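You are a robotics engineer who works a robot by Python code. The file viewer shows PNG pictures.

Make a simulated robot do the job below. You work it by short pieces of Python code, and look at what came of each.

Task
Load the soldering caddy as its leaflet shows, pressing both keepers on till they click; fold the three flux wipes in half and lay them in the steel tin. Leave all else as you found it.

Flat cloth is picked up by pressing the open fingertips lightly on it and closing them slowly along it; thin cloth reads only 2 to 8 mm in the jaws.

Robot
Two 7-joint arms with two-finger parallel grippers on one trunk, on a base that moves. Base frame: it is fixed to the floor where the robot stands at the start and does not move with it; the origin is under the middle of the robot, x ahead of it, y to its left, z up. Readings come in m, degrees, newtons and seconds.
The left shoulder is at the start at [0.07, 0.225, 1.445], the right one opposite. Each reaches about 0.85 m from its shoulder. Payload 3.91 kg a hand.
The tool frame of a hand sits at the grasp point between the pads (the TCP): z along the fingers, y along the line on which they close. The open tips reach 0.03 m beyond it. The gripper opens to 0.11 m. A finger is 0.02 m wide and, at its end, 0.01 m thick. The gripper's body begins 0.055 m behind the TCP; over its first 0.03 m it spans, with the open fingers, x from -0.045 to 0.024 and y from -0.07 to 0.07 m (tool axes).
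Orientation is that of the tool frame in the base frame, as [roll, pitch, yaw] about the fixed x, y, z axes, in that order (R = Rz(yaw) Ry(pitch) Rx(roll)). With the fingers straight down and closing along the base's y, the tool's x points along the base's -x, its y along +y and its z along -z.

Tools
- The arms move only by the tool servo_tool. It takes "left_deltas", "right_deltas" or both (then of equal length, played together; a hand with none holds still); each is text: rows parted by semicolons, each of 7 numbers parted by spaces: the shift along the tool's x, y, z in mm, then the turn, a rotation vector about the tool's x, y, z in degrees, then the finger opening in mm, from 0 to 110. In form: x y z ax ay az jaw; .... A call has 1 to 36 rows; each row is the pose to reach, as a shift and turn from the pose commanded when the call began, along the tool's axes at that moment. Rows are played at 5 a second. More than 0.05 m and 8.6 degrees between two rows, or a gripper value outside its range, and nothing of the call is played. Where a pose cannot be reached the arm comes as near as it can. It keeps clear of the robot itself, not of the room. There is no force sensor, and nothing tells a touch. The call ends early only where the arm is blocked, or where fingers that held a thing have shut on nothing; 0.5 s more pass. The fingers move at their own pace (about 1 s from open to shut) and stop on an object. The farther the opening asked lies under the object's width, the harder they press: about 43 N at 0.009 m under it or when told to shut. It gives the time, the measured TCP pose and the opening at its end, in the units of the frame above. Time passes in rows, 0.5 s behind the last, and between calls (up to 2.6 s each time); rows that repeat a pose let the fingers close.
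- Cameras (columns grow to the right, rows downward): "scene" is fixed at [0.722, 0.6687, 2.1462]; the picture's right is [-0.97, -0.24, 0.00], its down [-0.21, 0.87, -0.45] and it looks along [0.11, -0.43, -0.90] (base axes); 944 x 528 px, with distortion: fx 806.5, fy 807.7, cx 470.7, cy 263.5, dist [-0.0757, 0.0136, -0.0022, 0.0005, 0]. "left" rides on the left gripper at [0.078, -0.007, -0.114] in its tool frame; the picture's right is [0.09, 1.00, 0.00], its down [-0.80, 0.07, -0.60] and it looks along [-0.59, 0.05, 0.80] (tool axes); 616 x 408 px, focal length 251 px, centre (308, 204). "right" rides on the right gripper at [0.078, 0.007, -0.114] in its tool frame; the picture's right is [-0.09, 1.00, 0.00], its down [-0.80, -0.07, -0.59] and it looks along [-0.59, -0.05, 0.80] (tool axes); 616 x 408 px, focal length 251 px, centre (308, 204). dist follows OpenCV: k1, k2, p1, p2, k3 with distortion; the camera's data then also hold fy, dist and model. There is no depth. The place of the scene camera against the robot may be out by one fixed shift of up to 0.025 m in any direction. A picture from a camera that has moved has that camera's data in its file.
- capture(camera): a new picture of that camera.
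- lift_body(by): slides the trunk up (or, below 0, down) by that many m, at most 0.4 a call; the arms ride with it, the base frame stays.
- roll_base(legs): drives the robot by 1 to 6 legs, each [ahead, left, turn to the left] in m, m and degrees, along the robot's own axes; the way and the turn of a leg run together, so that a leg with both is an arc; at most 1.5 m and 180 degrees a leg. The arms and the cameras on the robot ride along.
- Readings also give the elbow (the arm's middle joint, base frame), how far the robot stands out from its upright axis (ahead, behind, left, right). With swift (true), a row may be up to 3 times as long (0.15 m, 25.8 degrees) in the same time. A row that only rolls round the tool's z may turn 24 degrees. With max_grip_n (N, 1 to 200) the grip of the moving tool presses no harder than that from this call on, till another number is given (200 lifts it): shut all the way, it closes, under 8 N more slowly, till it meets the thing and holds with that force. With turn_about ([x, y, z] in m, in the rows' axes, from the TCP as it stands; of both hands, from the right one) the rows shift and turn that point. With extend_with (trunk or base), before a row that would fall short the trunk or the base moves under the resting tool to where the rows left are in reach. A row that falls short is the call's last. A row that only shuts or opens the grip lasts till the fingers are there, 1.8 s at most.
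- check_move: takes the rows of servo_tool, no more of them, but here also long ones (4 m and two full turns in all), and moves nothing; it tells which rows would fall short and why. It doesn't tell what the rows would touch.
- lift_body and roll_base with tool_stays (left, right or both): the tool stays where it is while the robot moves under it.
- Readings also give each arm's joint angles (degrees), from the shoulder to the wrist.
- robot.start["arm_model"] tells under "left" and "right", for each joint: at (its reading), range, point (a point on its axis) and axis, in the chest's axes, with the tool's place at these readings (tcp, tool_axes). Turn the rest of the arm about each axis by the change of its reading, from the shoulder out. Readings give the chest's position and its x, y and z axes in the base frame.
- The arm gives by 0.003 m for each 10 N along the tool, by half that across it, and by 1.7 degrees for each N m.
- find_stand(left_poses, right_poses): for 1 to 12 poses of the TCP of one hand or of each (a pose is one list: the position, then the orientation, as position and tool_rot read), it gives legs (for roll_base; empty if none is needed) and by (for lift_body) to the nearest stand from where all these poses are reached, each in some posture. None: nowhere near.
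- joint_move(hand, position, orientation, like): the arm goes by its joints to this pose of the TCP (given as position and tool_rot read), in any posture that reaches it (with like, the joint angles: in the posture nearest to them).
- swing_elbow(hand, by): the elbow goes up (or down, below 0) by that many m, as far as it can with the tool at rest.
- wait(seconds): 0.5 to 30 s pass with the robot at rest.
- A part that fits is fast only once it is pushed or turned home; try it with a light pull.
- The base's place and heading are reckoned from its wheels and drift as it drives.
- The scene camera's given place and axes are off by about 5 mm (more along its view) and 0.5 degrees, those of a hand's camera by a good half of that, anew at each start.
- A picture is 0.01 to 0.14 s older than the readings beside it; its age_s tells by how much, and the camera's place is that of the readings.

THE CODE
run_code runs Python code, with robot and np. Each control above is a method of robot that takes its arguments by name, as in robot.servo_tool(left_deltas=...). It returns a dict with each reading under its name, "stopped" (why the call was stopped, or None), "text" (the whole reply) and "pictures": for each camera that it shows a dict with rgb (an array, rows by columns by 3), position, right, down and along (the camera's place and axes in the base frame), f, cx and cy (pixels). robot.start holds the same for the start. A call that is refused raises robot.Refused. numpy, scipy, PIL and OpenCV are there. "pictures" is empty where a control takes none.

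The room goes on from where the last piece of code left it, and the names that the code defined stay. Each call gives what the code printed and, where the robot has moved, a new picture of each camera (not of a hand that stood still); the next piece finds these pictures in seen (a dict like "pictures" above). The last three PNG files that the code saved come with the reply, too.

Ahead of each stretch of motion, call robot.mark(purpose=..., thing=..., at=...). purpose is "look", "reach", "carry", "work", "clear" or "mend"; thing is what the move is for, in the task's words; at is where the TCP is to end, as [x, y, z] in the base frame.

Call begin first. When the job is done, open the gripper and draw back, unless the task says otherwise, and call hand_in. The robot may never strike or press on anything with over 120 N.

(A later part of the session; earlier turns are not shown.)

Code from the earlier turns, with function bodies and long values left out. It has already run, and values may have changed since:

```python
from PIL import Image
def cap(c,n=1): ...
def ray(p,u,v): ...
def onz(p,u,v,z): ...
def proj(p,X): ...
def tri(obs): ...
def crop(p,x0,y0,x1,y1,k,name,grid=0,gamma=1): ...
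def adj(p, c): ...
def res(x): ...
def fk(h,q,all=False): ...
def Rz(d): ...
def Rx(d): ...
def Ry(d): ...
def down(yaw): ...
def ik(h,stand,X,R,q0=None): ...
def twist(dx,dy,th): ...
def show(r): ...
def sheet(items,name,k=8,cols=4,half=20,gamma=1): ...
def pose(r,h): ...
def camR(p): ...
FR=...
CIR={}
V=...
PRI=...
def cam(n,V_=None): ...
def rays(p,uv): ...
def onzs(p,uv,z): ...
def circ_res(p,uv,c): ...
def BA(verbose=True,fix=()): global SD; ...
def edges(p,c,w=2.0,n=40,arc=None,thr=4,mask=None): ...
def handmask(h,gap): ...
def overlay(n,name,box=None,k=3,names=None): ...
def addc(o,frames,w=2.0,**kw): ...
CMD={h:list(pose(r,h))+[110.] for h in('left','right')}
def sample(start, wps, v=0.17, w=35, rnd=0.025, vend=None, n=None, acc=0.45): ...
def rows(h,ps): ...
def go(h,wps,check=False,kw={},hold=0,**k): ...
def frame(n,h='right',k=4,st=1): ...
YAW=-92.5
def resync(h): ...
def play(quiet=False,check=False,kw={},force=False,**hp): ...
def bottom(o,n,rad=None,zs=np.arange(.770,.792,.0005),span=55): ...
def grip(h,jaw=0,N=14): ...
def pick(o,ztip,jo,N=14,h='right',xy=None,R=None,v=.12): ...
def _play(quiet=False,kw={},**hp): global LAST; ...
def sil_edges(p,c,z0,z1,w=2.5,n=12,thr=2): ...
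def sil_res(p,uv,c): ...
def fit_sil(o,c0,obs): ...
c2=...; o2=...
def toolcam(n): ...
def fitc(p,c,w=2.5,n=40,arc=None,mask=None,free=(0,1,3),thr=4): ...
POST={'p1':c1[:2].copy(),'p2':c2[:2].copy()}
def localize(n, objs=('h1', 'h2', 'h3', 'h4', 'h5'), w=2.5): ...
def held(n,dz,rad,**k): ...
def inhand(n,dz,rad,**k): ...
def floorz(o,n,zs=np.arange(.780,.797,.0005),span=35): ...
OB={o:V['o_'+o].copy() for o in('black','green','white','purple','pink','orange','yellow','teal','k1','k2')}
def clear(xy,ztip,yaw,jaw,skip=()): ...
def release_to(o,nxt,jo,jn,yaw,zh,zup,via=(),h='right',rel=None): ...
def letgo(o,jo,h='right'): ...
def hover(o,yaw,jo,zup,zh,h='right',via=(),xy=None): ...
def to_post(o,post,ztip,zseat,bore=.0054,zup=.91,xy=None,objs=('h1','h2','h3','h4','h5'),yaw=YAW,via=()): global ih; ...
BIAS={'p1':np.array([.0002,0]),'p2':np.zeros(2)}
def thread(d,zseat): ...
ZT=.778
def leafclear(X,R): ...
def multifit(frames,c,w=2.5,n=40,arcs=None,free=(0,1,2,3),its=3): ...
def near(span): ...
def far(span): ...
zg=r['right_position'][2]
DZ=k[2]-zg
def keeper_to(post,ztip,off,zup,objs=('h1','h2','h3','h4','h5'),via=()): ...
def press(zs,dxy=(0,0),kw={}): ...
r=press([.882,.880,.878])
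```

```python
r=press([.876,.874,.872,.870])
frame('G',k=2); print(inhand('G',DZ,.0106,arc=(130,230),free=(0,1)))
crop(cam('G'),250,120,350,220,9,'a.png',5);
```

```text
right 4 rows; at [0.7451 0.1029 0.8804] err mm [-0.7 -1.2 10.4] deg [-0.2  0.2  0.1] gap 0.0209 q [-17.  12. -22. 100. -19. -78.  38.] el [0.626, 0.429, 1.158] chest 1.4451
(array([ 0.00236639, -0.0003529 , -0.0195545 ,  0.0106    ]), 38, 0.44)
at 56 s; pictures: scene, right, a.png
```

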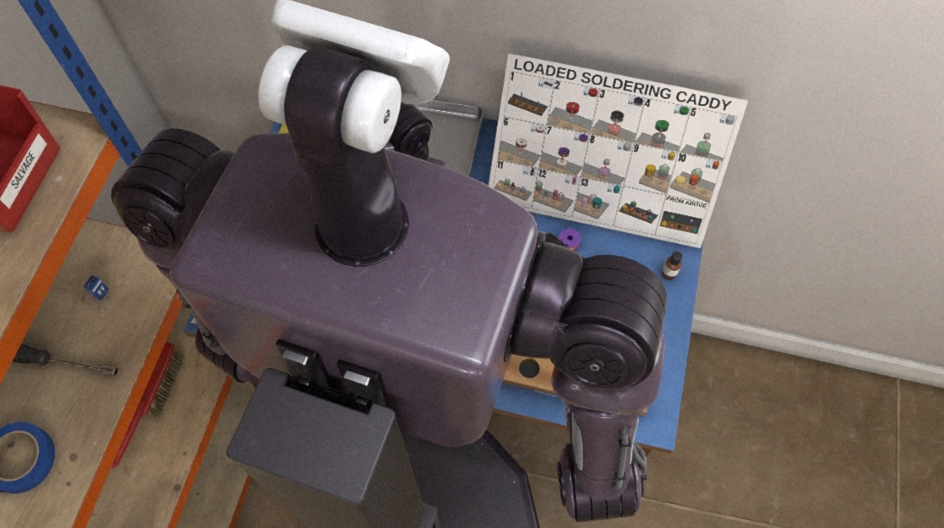

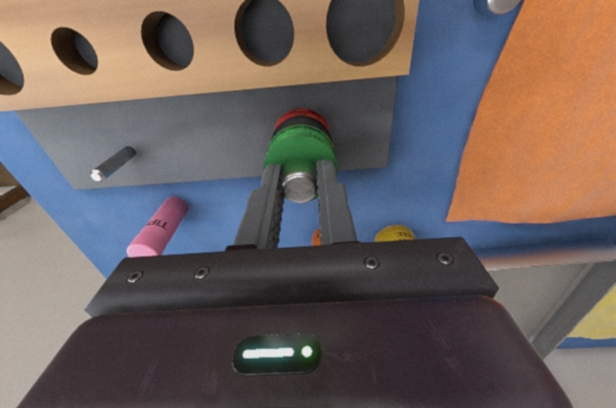

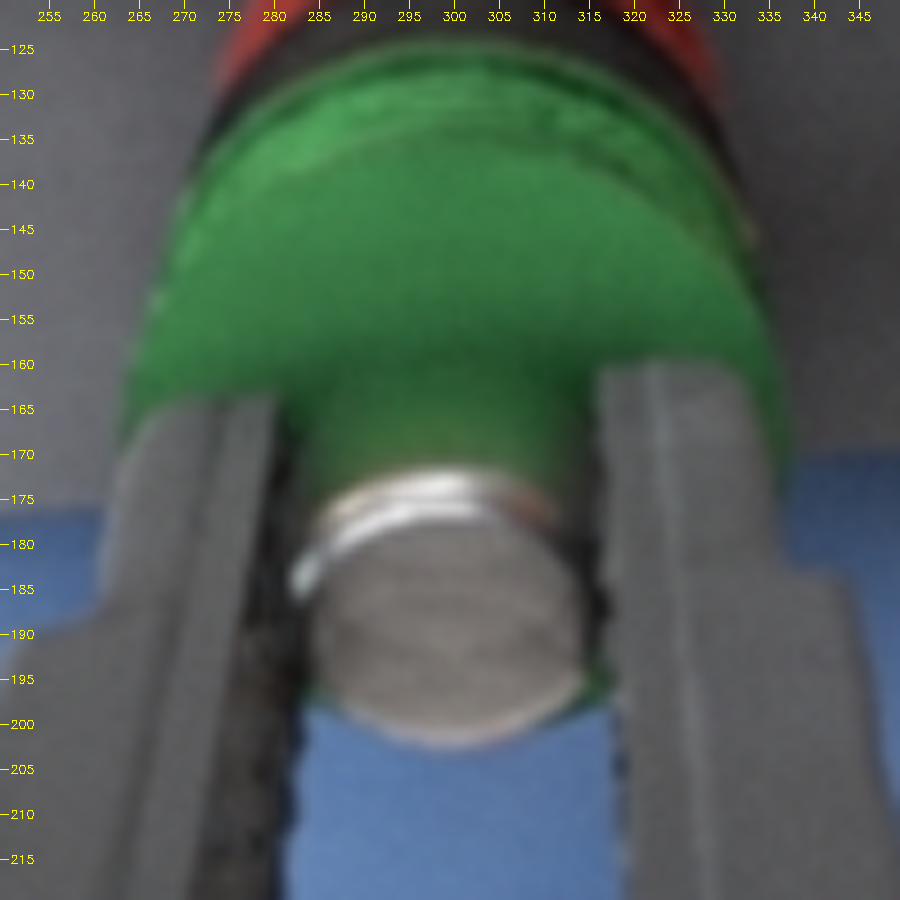

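```python
robot.mark(purpose='work',thing='keeper: light pull to try it',at=[.745,.1036,.887])
r=press([.875,.8805],kw=dict(max_grip_n=200))
frame('P0',k=2); localize('P0',('h1','h2','h3','h4'))
r=press([.881,.882,.8835,.885,.8865],kw=dict(max_grip_n=4))
frame('P1',k=2); localize('P1',('h1','h2','h3','h4'))
for n in('P0','P1'): print(fitc(cam(n),[*POST['p1'],.866,.0106],w=4,arc=(40,140),free=(2,)))
a=crop(cam('P0'),250,120,350,220,7,'a.png',5);b=crop(cam('P1'),250,120,350,220,7,'a.png',5); Image.fromarray(np.hstack([a,b])).save('a.png')
```

```text
right 2 rows; at [0.7451 0.1029 0.8804] err mm [-0.7 -1.2 -0.1] deg [-0.1  0.1  0.1] gap 0.0206 q [-18.  12. -22. 100. -19. -78.  38.] el [0.626, 0.431, 1.158] chest 1.4445
P0 pose corr [-0.45  0.07 -0.1  -0.08  0.03 -0.31] {'h1': (25, 0.15), 'h2': (31, 0.15), 'h3': (40, 0.15), 'h4': (40, 0.22)}
right 5 rows; at [0.7452 0.1051 0.8858] err mm [-0.6  1.  -0.7] deg [0.  0.1 0.1] gap 0.0215 q [-18.  12. -21. 102. -19. -79.  38.] el [0.627, 0.434, 1.159] chest 1.445
P1 pose corr [-0.42  0.14 -0.03 -0.1  -0.32 -0.03] {'h1': (27, 0.16), 'h2': (35, 0.14), 'h3': (40, 0.15), 'h4': (40, 0.19)}
(array([0.7449    , 0.1032    , 0.86618583, 0.0106    ]), 37, 0.61)
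(array([0.7449    , 0.1032    , 0.86639269, 0.0106    ]), 35, 0.56)
at 58 s; pictures: scene, right, a.png
```

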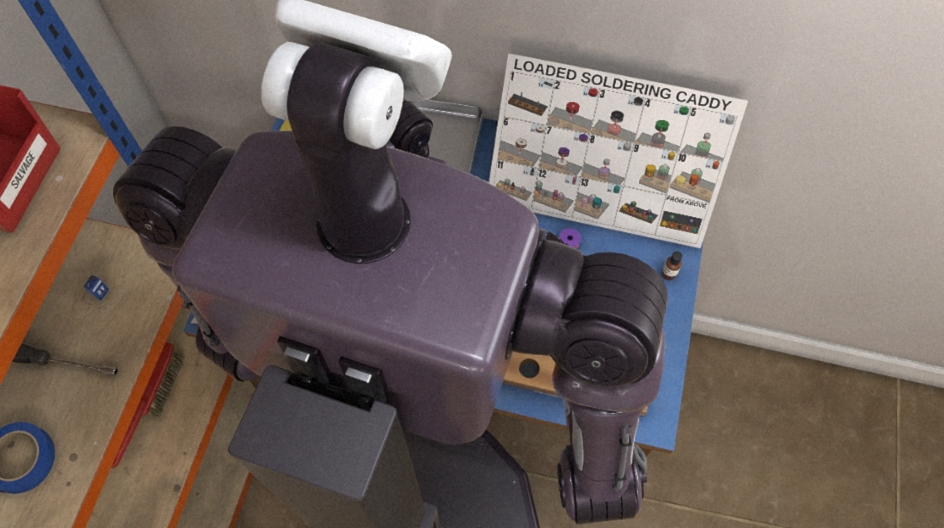

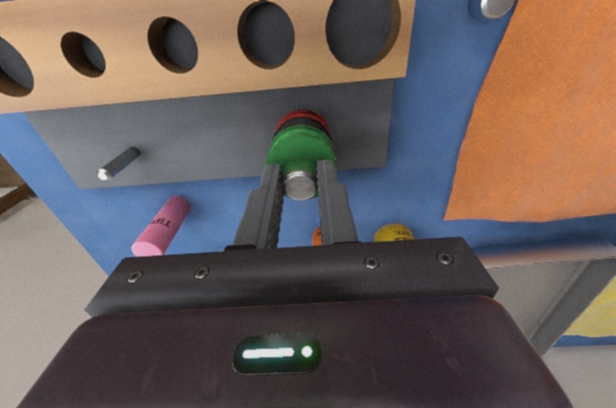

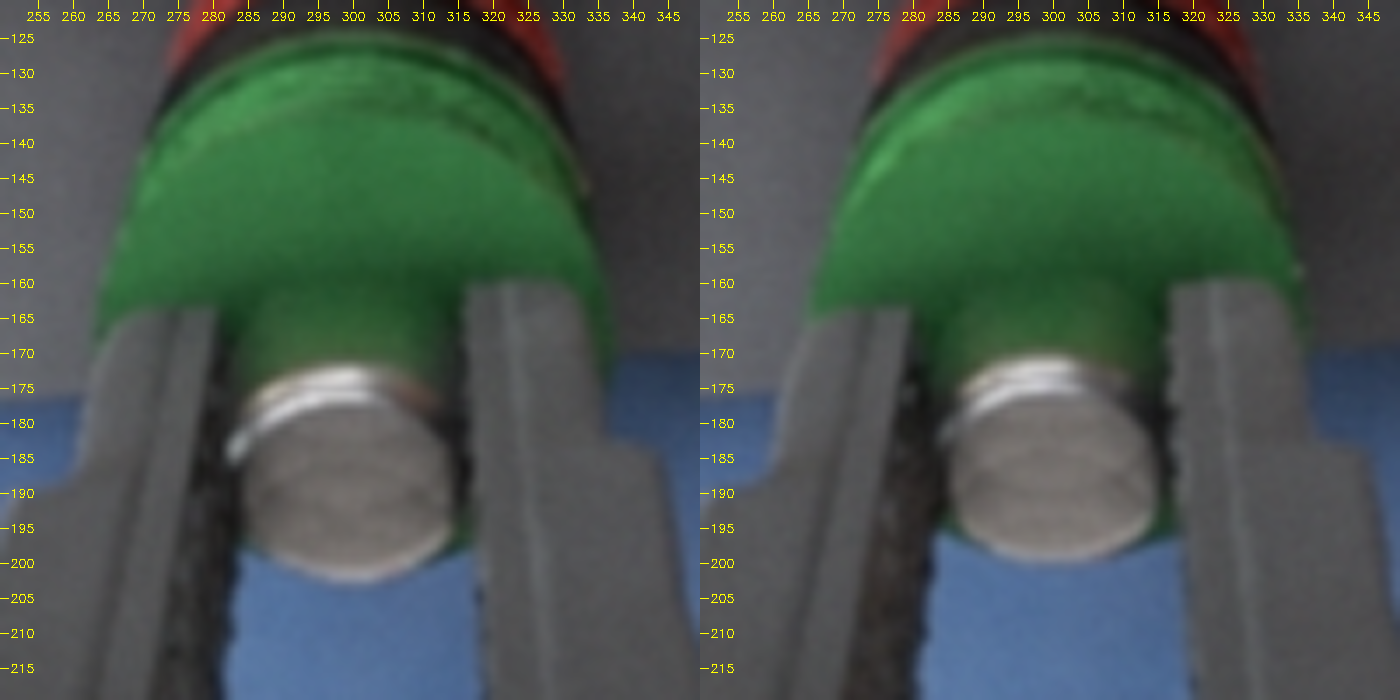

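```python
robot.mark(purpose='clear',thing='keeper',at=[.745,.104,.915])
X=CMD['right'][0]; play(kw=dict(max_grip_n=14),right=[(X,CMD['right'][1],32)])
print(clear(OB['white'][:2],.7825,YAW,58,['white']))
r=hover('white',YAW,58,.918,.87)
frame('R12'); localize('R12',('purple','pink','orange'))
w_=fitc(cam('R12'),V['o_whiteH']); print(w_,V['o_white'])
```

```text
right 1 rows; at [0.7455 0.1051 0.8865] err mm [-0.3  1.   0. ] deg [0.  0.1 0.1] gap 0.0316 q [-18.  12. -21. 102. -19. -80.  38.] el [0.627, 0.434, 1.159] chest 1.445
[(np.float64(26.6), 'purple'), (np.float64(56.3), 'bot')]
right 11 rows; at [ 0.626  -0.0536  0.8701] err mm [-0.5  0.1  0.1] deg [ 0.1 -0.1  0.2] gap 0.0565 q [  8.   5.  -2.  71. -24. -78.  19.] el [0.64, 0.293, 1.152] chest 1.445
R12 pose corr [-0.45 -0.05 -0.32  0.5   0.86 -0.23] {'purple': (22, 0.27), 'pink': (12, 0.55), 'orange': (38, 0.36)}
(array([ 0.62676651, -0.05366579,  0.79380092,  0.00525754]), 40, 0.09) [ 0.62653468 -0.05373126  0.79351519  0.0215657 ]
at 62 s; pictures: scene, right
```

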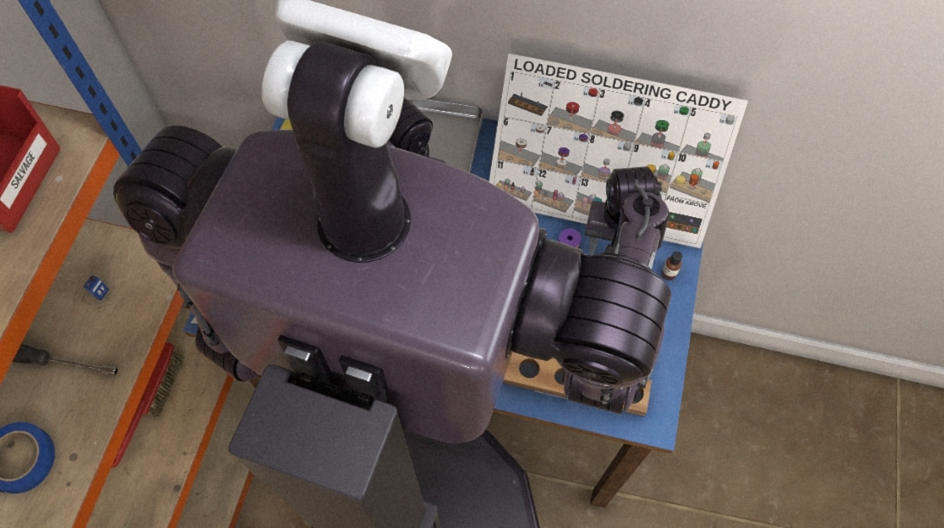

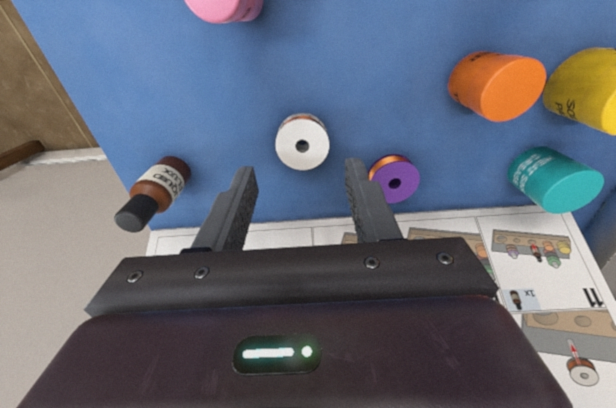

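```python
for o in('teal','orange'): addc(o,['R12'],2.5)
addc('bot',['R12'],3)
r=pick('white',.7825,56); zg=r['right_position'][2]; OB.pop('white')
assert .039<r['right_finger_gap']<.045
DZ=.7938-zg; POST['p2']=np.array([.59545,.1093])
d=to_post('white','p2',.832,.823,zup=.90,objs=('h2','h3','h4','h5','pink'))
print(fit_sil('p2',c2,{'H':sil_edges(cam('H'),c2,.789,.80,n=5),'R6':sil_edges(cam('R6'),c2,.793,.822),'R8':sil_edges(cam('R8'),c2,.793,.822),'R1':o2['R1']}))
```

```text
right 6 rows; at [ 0.6269 -0.0541  0.8123] err mm [ 0.4 -0.4 -0.2] deg [-0.1 -0.1  0.2] gap 0.04 q [ 13.   6.  -7.  56. -19. -67.  18.] el [0.632, 0.271, 1.158] chest 1.445
in hand (array([ 0.00101851, -0.00026773, -0.0185    ,  0.00543379]), 40, 0.09)
right 11 rows; at [0.5954 0.1096 0.8694] err mm [-0.4 -0.7  0.1] deg [-0.  -0.1  0.1] gap 0.04 q [-21.   5.  10.  98. -33. -75.  20.] el [0.653, 0.444, 1.159] chest 1.4444
H pose corr [-0.4  -0.12  0.07  0.09  2.06  1.01] {'h2': (21, 0.22), 'h3': (26, 0.28), 'h4': (35, 0.34), 'h5': (33, 0.37)}
bore (array([0.59560387, 0.10896291, 0.8509    , 0.00541377]), 40, 0.1) off mm [-0.1538683   0.33709053] inhand (array([ 0.0009695 , -0.00026661, -0.0185    ,  0.00546255]), 40, 0.1)
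p2 [594.34 108.84   4.82] {'H': (5, 0.63), 'R6': (24, 0.08), 'R8': (24, 0.05), 'R1': (24, 0.29)}
[0.59433898 0.10883621 0.004824  ]
at 69 s; pictures: scene, right
```

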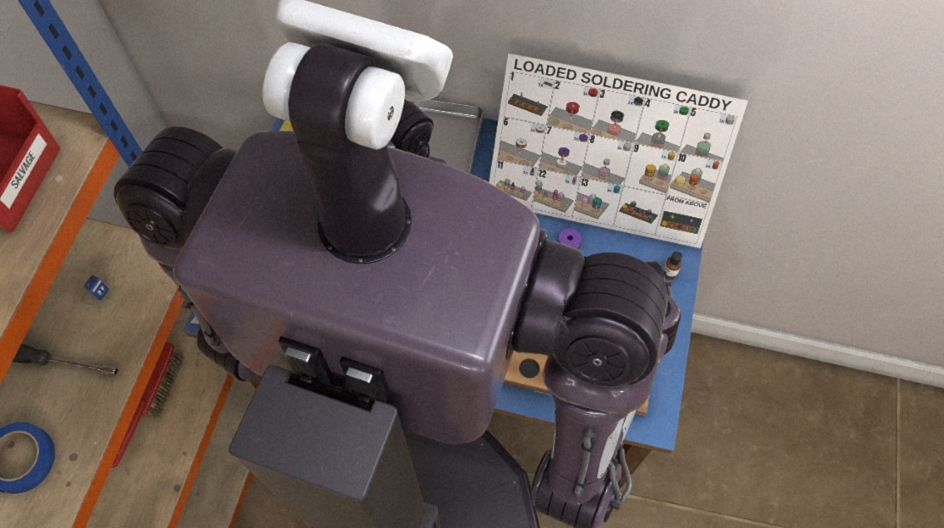

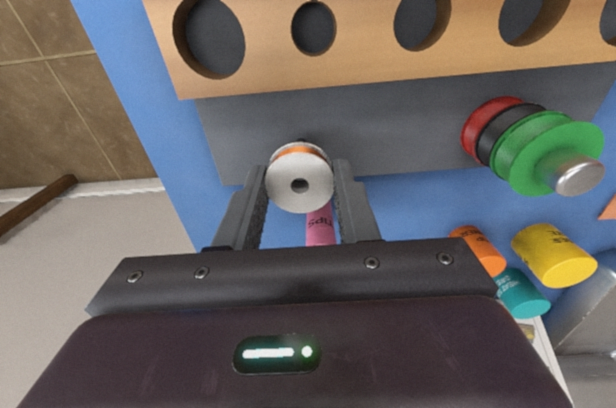

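```python
r=thread(np.array([-.0002,.0003]),.8216)
frame('R13'); localize('R13',('h3','h4','h5')); print(inhand('R13',DZ,.0215,arc=(-50,50),free=(0,1))); crop(cam('R13'),255,135,345,230,10,'a.png',5,gamma=.9)
print(multifit(['R13'],[*POST['p2'],.830,.005],arcs=near(110),free=(0,1)))
```

```text
right 8 rows; at [0.5956 0.1104 0.8221] err mm [ 0.  -0.2  0.5] deg [-0.1 -0.1  0.2] gap 0.0403 q [-19.  10.   4.  88. -27. -67.  20.] el [0.63, 0.434, 1.1581] chest 1.4444
R13 pose corr [-0.19 -0.21  0.07 -0.11  0.46  0.57] {'h3': (25, 0.45), 'h4': (33, 0.58), 'h5': (31, 0.61)}
(array([ 0.00069221, -0.00031744, -0.0185    ,  0.0215    ]), 37, 0.91)
[595.31 109.76 830.     5.  ] {'R13': (36, 0.72)}
[0.59531223 0.10975836 0.83       0.005     ]
at 71 s; pictures: scene, right, a.png
```

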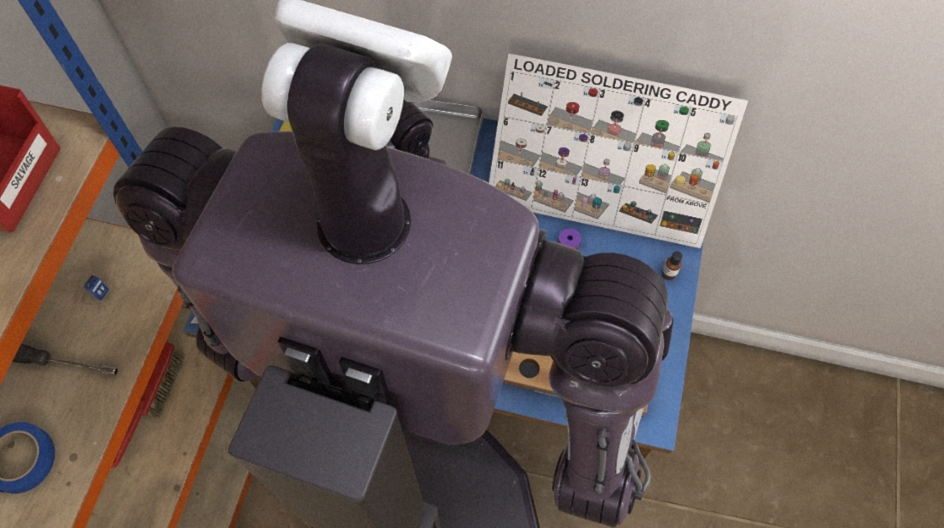

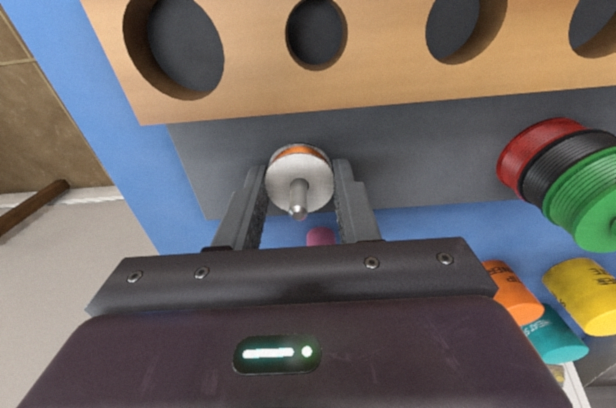

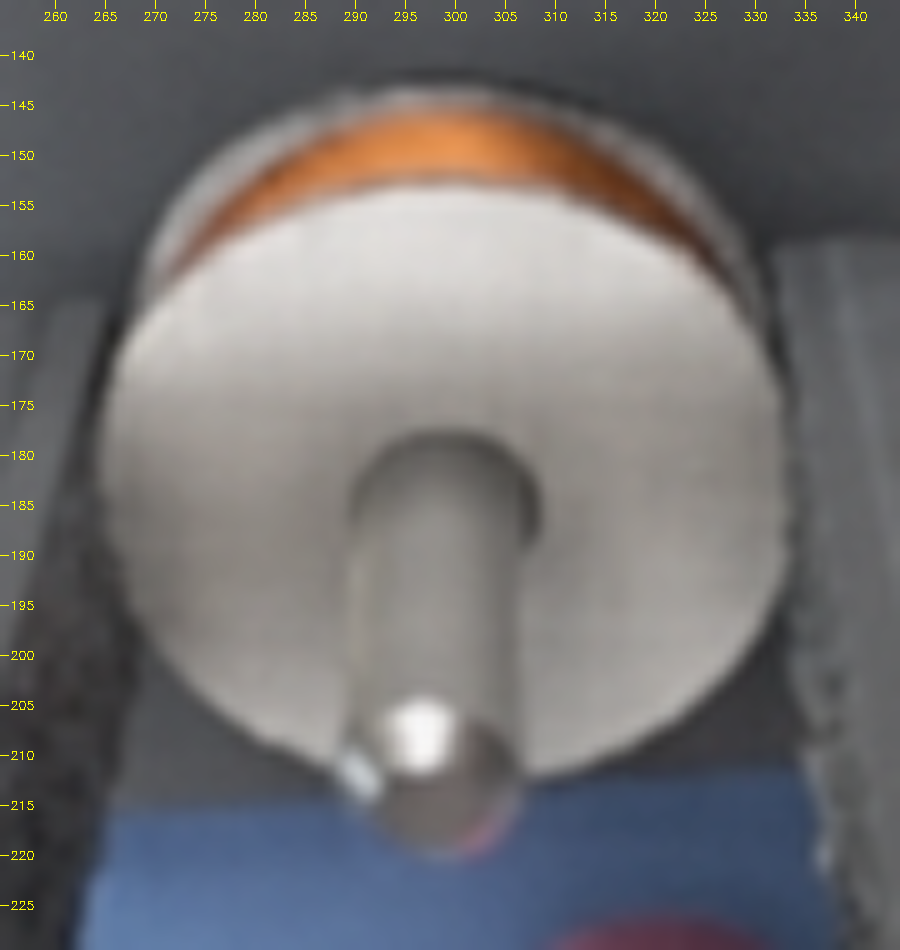

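```python
for n in('G','H','P0','P1','K0'): 
    FR.pop(n,None); V.pop('n_'+n,None); PRI.pop('n_'+n,None)
for o in('h1','h2','h3','h4','h5'): addc(o,['R5','R8','R10','R11'],2)
for o in('h3','h4','h5'): addc(o,['R13'],2.5)
for o in('k1','k2'): CIR.pop(o,None)
for o in('purple','pink','greenH','blackH'): addc(o,['R7'],2)
addc('white',['R9'],2); addc('greenH',['R9'],2); addc('whiteH',['R9','R12'],2); addc('purpleH',['R12'],2)
keep={k_:V[k_].copy() for k_ in('o_k1','o_k2')}
BA(fix=('o_k1','o_k2'))
letgo('white',56)
r=hover('purple',YAW,56,.90,.87)
frame('R14'); localize('R14',('orange','teal','yellow'))
w_=fitc(cam('R14'),V['o_purpleH']); print(w_,V['o_purple'])
```

```text
big ('p', 'plate1', 'S0') [0.8 2.7]
big ('p', 'w2', 'R0') [0.  2.3]
big ('p', 'lc', 'L1') [-0.3  2.2]
big ('c', 'bot', 'R9') [ 0.7  0.7  0.5 -0.1  0.1  0.1 -0.3 -0.7]
c_left [-2.7  0.2  0.8 -3.9  5.3  2.4] +- [0.2 0.6 0.8 1.9 1.4 1.2]
c_right [ 4.3 -3.2  0.1  3.9  5.1 -0.6] +- [0.2 0.5 0.8 1.5 1.1 1. ]
c_scene [-3.8 -6.7 18.1  6.  -3.7 -3.7] +- [3.6 3.7 2.1 2.4 2.3 2.6]
st0 [-22.   -2.5 -43.1] +- [1.1 1.2 2.7]
fing [ 9.4 -8.9 55.3 29.7] +- [0.4 0.4 0.3 0.6]
scr [ 22.9  25.   45.5 -63.4] +- [0.8 0.3 0.6 0.9]
o_red [522.9  11.1 797.5  24.2] +- [0.4 0.5 0.9 0.1]
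o_black [695.9   4.4 797.1  24. ] +- [0.3 0.5 0.9 0.1]
o_green [563.2 -79.  797.7  24. ] +- [0.4 0.6 0.9 0.1]
o_white [626.8 -53.4 793.5  21.4] +- [0.3 0.5 0.9 0.1]
o_purple [701.7 -97.5 793.6  21.4] +- [0.3 0.6 0.9 0.1]
o_pink [603.1  42.3 847.2  12.4] +- [0.3 0.5 0.8 0. ]
o_orange [755.7 -22.9 823.3  17.5] +- [0.3 0.5 0.9 0.1]
o_yellow [832.8 -35.3 827.3  22.6] +- [0.4 0.7 1.1 0.2]
o_teal [ 826.6 -104.3  823.    20. ] +- [0.4 0.6 0.9 0.1]
o_bot [508.4 -68.  850.9   9.3] +- [0.5 0.6 1.  0.1]
o_h5 [553.9 186.1 807.7  20.2] +- [0.4 0.5 0.9 0.1]
o_h4 [613.4 183.6 807.3  12.8] +- [0.3 0.5 0.9 0. ]
o_h3 [673.3 181.1 807.1  15.3] +- [0.3 0.5 0.9 0. ]
o_h2 [733.2 178.5 807.   17.9] +- [0.3 0.5 0.9 0.1]
o_h1 [793.3 175.9 806.9  22.9] +- [0.3 0.5 0.9 0.1]
o_redH [522.9  11.1 797.6   5.3] +- [ 1.5  7.3 18.2  0.5]
o_blackH [695.9   4.4 797.8   5.2] +- [0.3 0.5 0.9 0.1]
o_whiteH [626.8 -53.3 793.7   5.2] +- [0.3 0.5 0.9 0.1]
o_greenH [563.  -78.9 798.    5.1] +- [0.4 0.6 0.9 0.1]
o_purpleH [701.9 -97.6 793.9   5. ] +- [0.4 0.6 0.9 0.1]
right 1 rows; at [0.5952 0.1103 0.8216] err mm [-0.4 -0.3  0. ] deg [-0.  -0.1  0.2] gap 0.0563 q [-19.  10.   4.  88. -27. -67.  20.] el [0.63, 0.433, 1.158] chest 1.4444
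right 12 rows; at [ 0.7024 -0.0976  0.8707] err mm [ 0.7 -0.1  0.7] deg [-0.  -0.1  0.2] gap 0.0563 q [ 17.   1. -13.  60. -20. -76.  26.] el [0.657, 0.245, 1.164] chest 1.4444
R14 pose corr [-0.94  0.12 -0.58  2.77 -0.44  1.35] {'orange': (24, 0.53), 'teal': (38, 0.41), 'yellow': (24, 0.32)}
(array([ 0.7014441 , -0.09748401,  0.79387509,  0.00523022]), 40, 0.04) [ 0.70171368 -0.09748021  0.79362853  0.0213847 ]
at 74 s; pictures: scene, right
```

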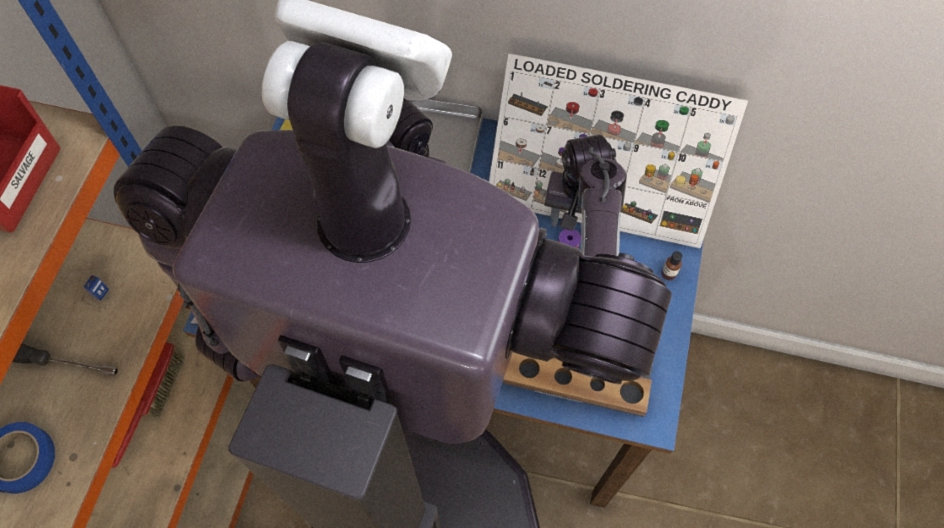

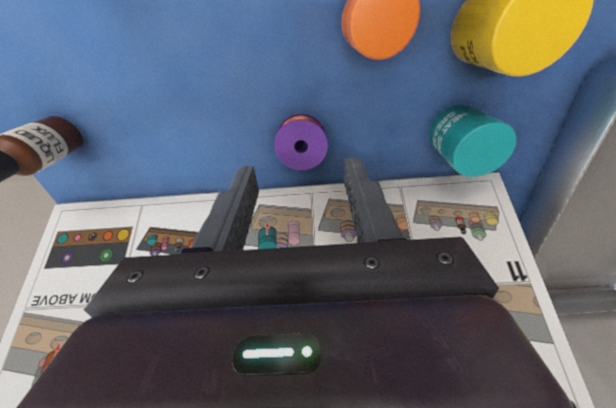

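```python
r=pick('purple',.7825,56); zg=r['right_position'][2]; OB.pop('purple')
assert .038<r['right_finger_gap']<.045
DZ=.7938-zg; POST['p2']=np.array([.5954,.1097])
d=to_post('purple','p2',.832,.839,zup=.90,objs=('h2','h3','h4','h5'))
```

```text
right 6 rows; at [ 0.7024 -0.0978  0.8129] err mm [ 0.7 -0.3  0.4] deg [-0.2 -0.2  0.1] gap 0.0412 q [ 23.   0. -16.  43. -15. -64.  24.] el [0.6579, 0.218, 1.176] chest 1.4444
in hand (array([ 0.00069948, -0.00031348, -0.0191    ,  0.00543669]), 40, 0.07)
right 13 rows; at [0.5953 0.1107 0.8706] err mm [-0.4  0.3  0.7] deg [-0.1  0.1  0.3] gap 0.0412 q [-21.   5.  10.  98. -34. -75.  21.] el [0.651, 0.444, 1.16] chest 1.4449
H pose corr [-0.22 -0.21  0.55 -0.01  0.76  0.57] {'h2': (22, 0.12), 'h3': (27, 0.08), 'h4': (37, 0.1), 'h5': (33, 0.12)}
bore (array([0.59543028, 0.11017159, 0.8515    , 0.0053425 ]), 39, 0.67) off mm [-0.03027616 -0.47158676] inhand (array([ 0.00077271, -0.00032777, -0.0191    ,  0.00543403]), 37, 0.48)
at 80 s; pictures: scene, right
```

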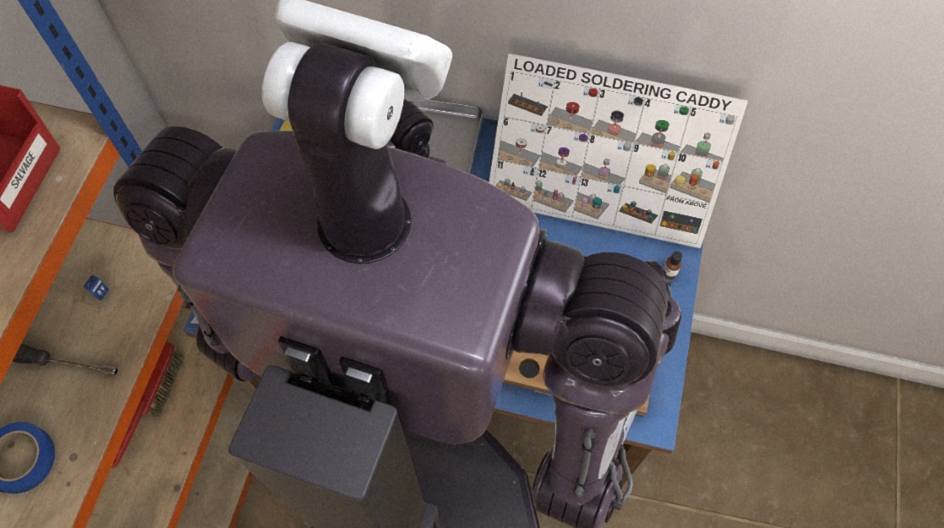

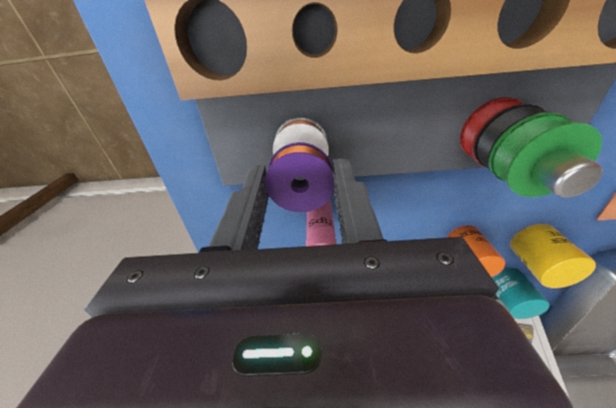

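```python
r=thread(d*.7,.8380)
frame('R15'); localize('R15',('h3','h4','h5')); print(inhand('R15',DZ,.0215,arc=(-50,50),free=(0,1))); crop(cam('R15'),255,135,345,230,10,'a.png',5,gamma=.9)
print(multifit(['R15'],[*POST['p2'],.830,.005],arcs=near(110),free=(0,1)))
print(multifit(['R15','R8','R10','R5'],[*POST['p2'],.830,.005],arcs=near(110),free=(0,1,2)))
```

```text
right 7 rows; at [0.5955 0.1094 0.8388] err mm [-0.2 -0.7  0.8] deg [-0.1  0.1  0.2] gap 0.0412 q [-20.   9.   5.  91. -30. -70.  21.] el [0.634, 0.437, 1.159] chest 1.4449
R15 pose corr [-0.21 -0.49  0.57  0.05  0.24  0.12] {'h3': (25, 0.15), 'h4': (32, 0.17), 'h5': (31, 0.18)}
(array([ 1.58007287e-04,  2.61823111e-05, -1.91000000e-02,  2.15000000e-02]), 40, 0.14)
[595.43 110.34 830.     5.  ] {'R15': (39, 0.26)}
[0.59542707 0.11034315 0.83       0.005     ]
[595.32 109.74 829.53   5.  ] {'R15': (38, 0.4), 'R8': (34, 0.37), 'R10': (34, 0.53), 'R5': (38, 0.58)}
[0.59531558 0.10973864 0.82952615 0.005     ]
at 82 s; pictures: scene, right, a.png
```

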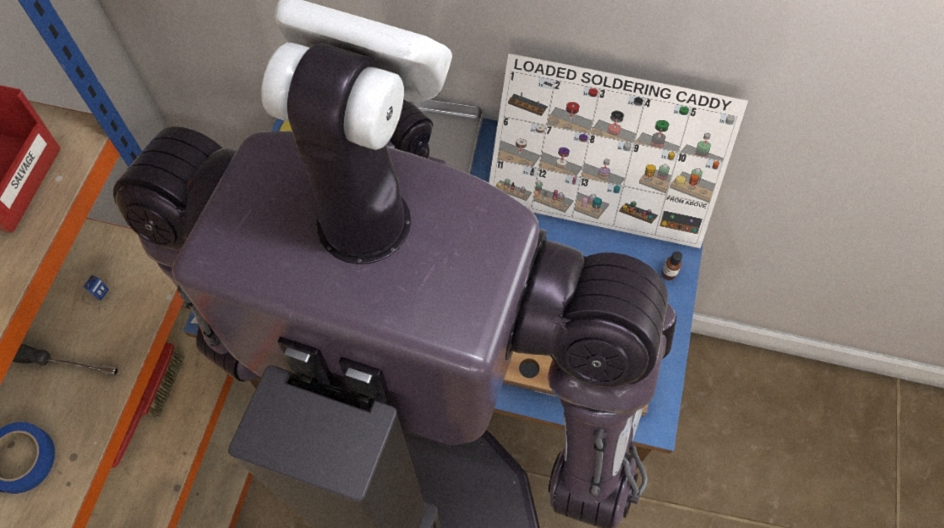

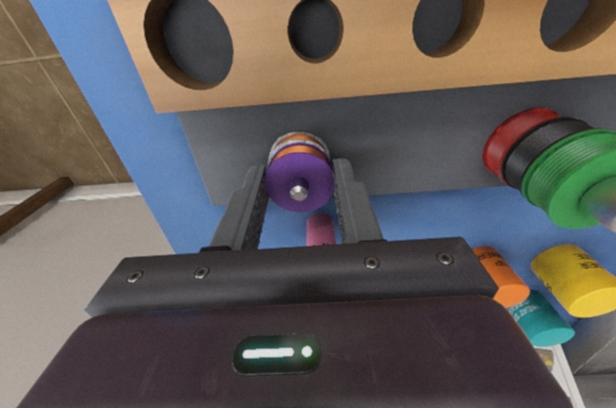

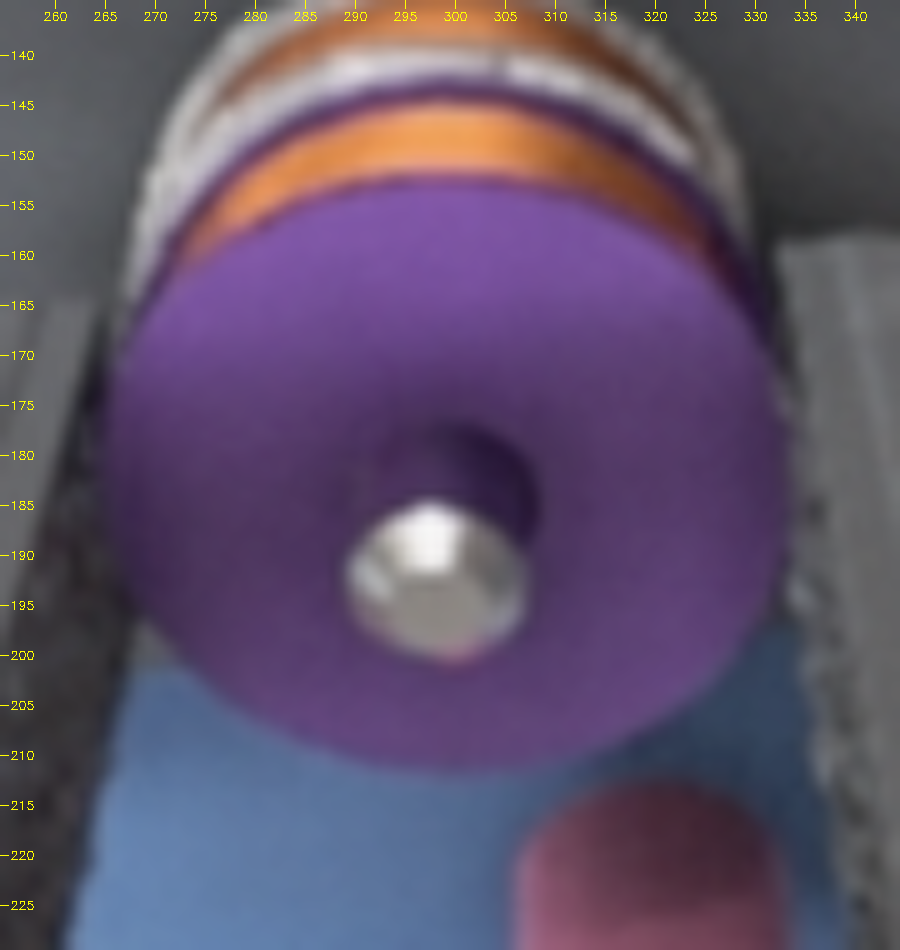

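```python
POST['p2']=np.array([.59535,.10985]); V['o_k2']=np.array([.8799,.1799,.79455,.0106])
letgo('purple',56)
r=hover('k2',YAW,34,.912,.865)
frame('R16'); localize('R16',('h1','h2'))
kk2=multifit(['R16'],V['o_k2'],free=(0,1,3))
```

```text
right 1 rows; at [0.5957 0.1097 0.8381] err mm [-0.  -0.4  0.1] deg [-0.  -0.   0.2] gap 0.0563 q [-20.   9.   5.  91. -30. -70.  21.] el [0.634, 0.437, 1.159] chest 1.4449
right 15 rows; at [0.8796 0.1809 0.8657] err mm [-0.3  1.   0.7] deg [-0.2 -0.1  0. ] gap 0.0342 q [ -9.  17. -57.  96.  -5. -77.  59.] el [0.605, 0.395, 1.155] chest 1.4449
R16 pose corr [ 0.41  0.01 -0.75 -0.6   0.22  0.28] {'h1': (40, 0.14), 'h2': (40, 0.19)}
[881.05 180.5  794.55  10.65] {'R16': (40, 0.27)}
at 86 s; pictures: scene, right
```

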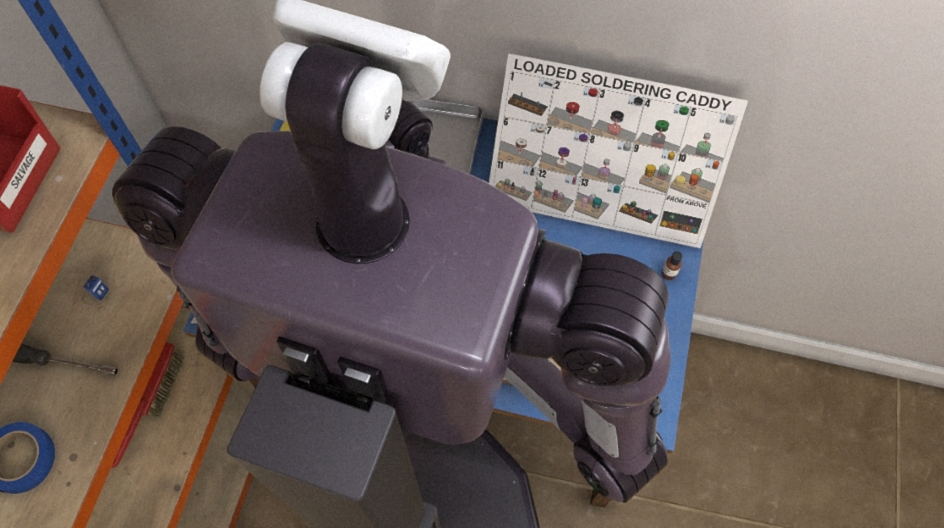

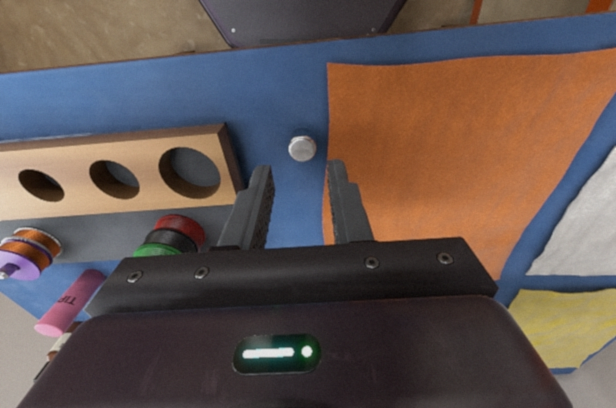

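```python
r=pick('k2',.7835,34,N=200,xy=np.array([.8806,.1795])); zg=r['right_position'][2]; OB.pop('k2')
assert .018<r['right_finger_gap']<.023
frame('K0'); DZ=.79455-zg
a=inhand('K0',DZ,.0106,arc=(130,230),free=(0,1)); b=inhand('K0',DZ,.0106,arc=(-50,50),free=(0,1)); print(a,b)
crop(cam('K0'),265,145,335,215,12,'b.png',5)
off=np.array([(a[0][0]+b[0][0])/2,-.0003])
d=keeper_to('p2',.8318,off,.918,objs=('h2','h3','h4','h5'))
crop(cam('H'),250,120,350,220,9,'a.png',5);
```

```text
right 6 rows; at [0.8806 0.1799 0.8144] err mm [0.  0.4 0.9] deg [-0.1 -0.1  0. ] gap 0.0203 q [ -6.  14. -59.  85.  -6. -69.  61.] el [0.616, 0.378, 1.15] chest 1.4445
(array([-0.00069316,  0.00045467, -0.01985   ,  0.0106    ]), 40, 0.62) (array([-0.0005501 , -0.00025602, -0.01985   ,  0.0106    ]), 40, 0.07)
right 16 rows; at [0.5953 0.1089 0.8712] err mm [-0.3 -0.3  0. ] deg [-0.1 -0.1  0. ] gap 0.0203 q [-21.   5.  10.  98. -33. -76.  20.] el [0.654, 0.443, 1.159] chest 1.4444
H pose corr [-0.23 -0.47  0.47  0.08  0.7   0.62] {'h2': (21, 0.08), 'h3': (25, 0.07), 'h4': (33, 0.09), 'h5': (31, 0.13)}
keeper at [0.59536529 0.10880269 0.83748883] off mm [-0.01528973  1.04730709] (array([-5.28582258e-04, -9.38212432e-05, -1.98500000e-02,  1.06000000e-02]), 40, 0.21)
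at 92 s; pictures: scene, right, b.png, a.png
```

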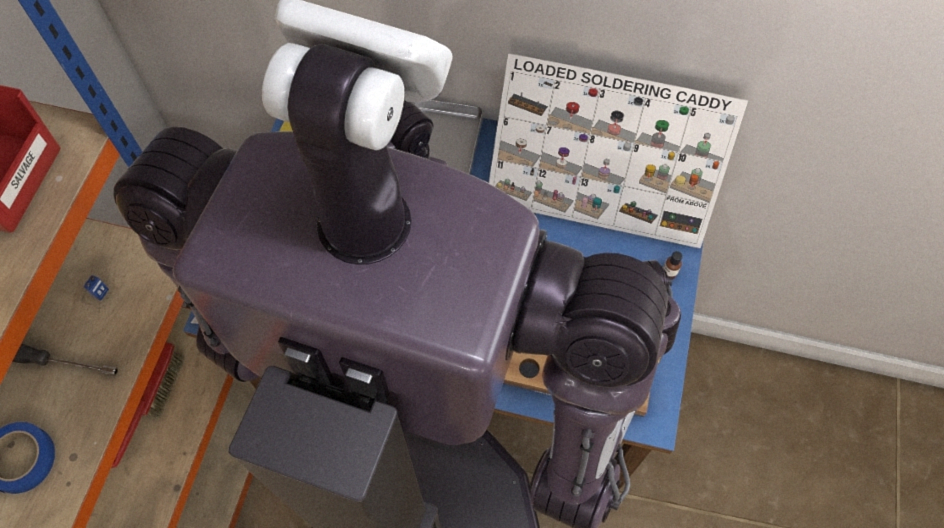

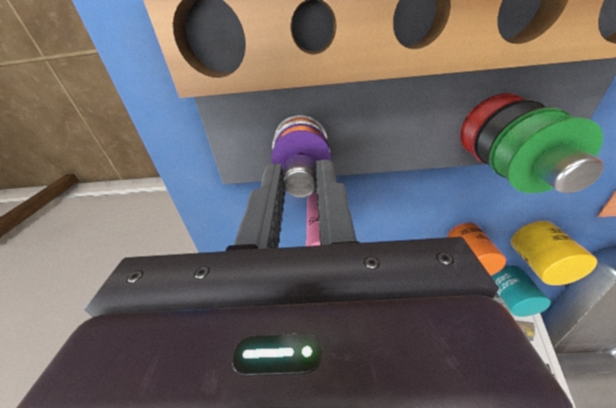

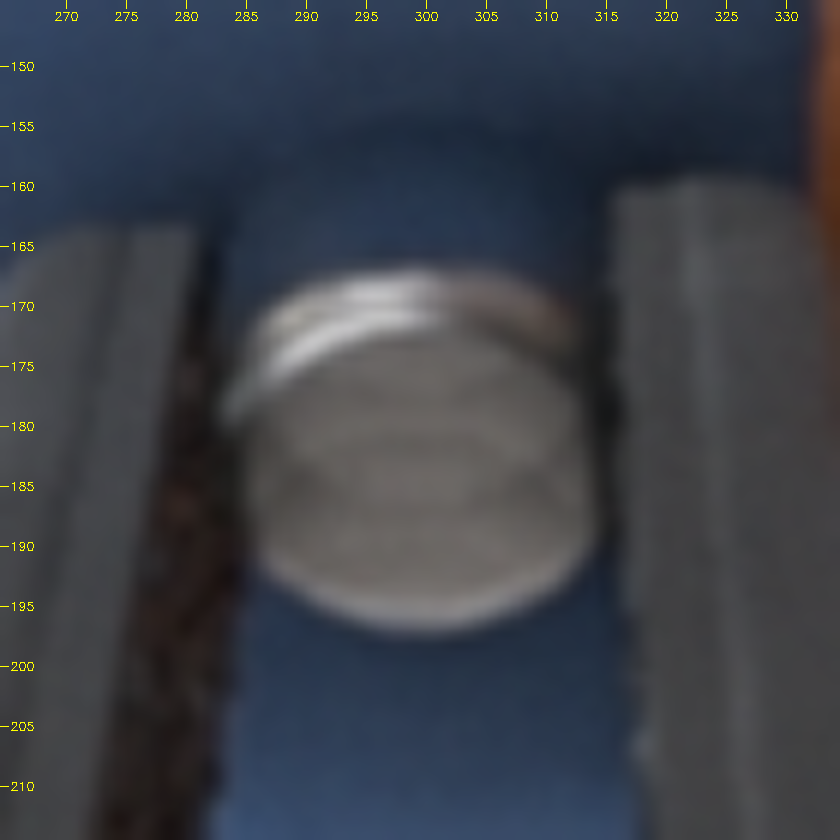

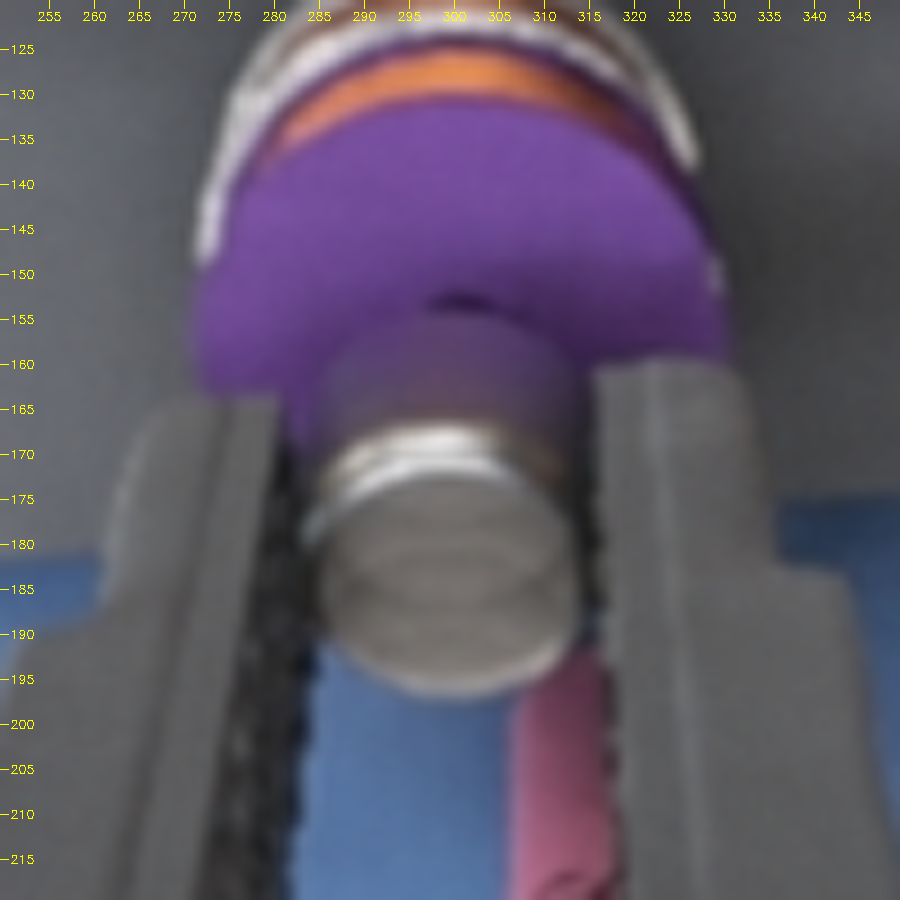

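```python
robot.mark(purpose='work',thing='keeper: press on till it clicks',at=[.5955,.1098,.858])
r=press([.8698,.8678,.865,.8625,.860,.858,.8562],(0,.0007))
frame('Q0',k=2); localize('Q0',('h3','h4','h5')); print(fitc(cam('Q0'),[*POST['p2'],.839,.0106],w=3,arc=(40,140),free=(2,)))
if r['right_position'][2]<.8615:
    r=press([.854,.8515,.849])
    frame('Q1',k=2); localize('Q1',('h3','h4','h5')); print(fitc(cam('Q1'),[*POST['p2'],.838,.0106],w=3,arc=(40,140),free=(2,)))
    a=crop(cam('Q0'),250,120,350,220,7,'a.png',5);b=crop(cam('Q1'),250,120,350,220,7,'a.png',5); Image.fromarray(np.hstack([a,b])).save('a.png')
```

```text
right 7 rows; at [0.5954 0.1096 0.8592] err mm [-0.2 -0.3  3. ] deg [-0.3  0.  -0. ] gap 0.0203 q [-21.   6.   8.  96. -31. -73.  20.] el [0.647, 0.442, 1.159] chest 1.4446
Q0 pose corr [-0.16 -0.47  0.51  0.06  0.22  0.25] {'h3': (25, 0.12), 'h4': (33, 0.1), 'h5': (32, 0.14)}
(array([0.59535   , 0.10985   , 0.83774979, 0.0106    ]), 30, 0.34)
right 3 rows; at [0.5952 0.1092 0.8581] err mm [-0.4 -0.7  9.1] deg [-0.3  0.2 -0. ] gap 0.0203 q [-20.   6.   8.  95. -31. -73.  20.] el [0.645, 0.44, 1.159] chest 1.4448
Q1 pose corr [-0.27 -0.47  0.59  0.06  0.37  0.46] {'h3': (25, 0.14), 'h4': (32, 0.1), 'h5': (31, 0.14)}
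(array([0.59535  , 0.10985  , 0.8373255, 0.0106   ]), 34, 0.35)
at 94 s; pictures: scene, right, a.png
```

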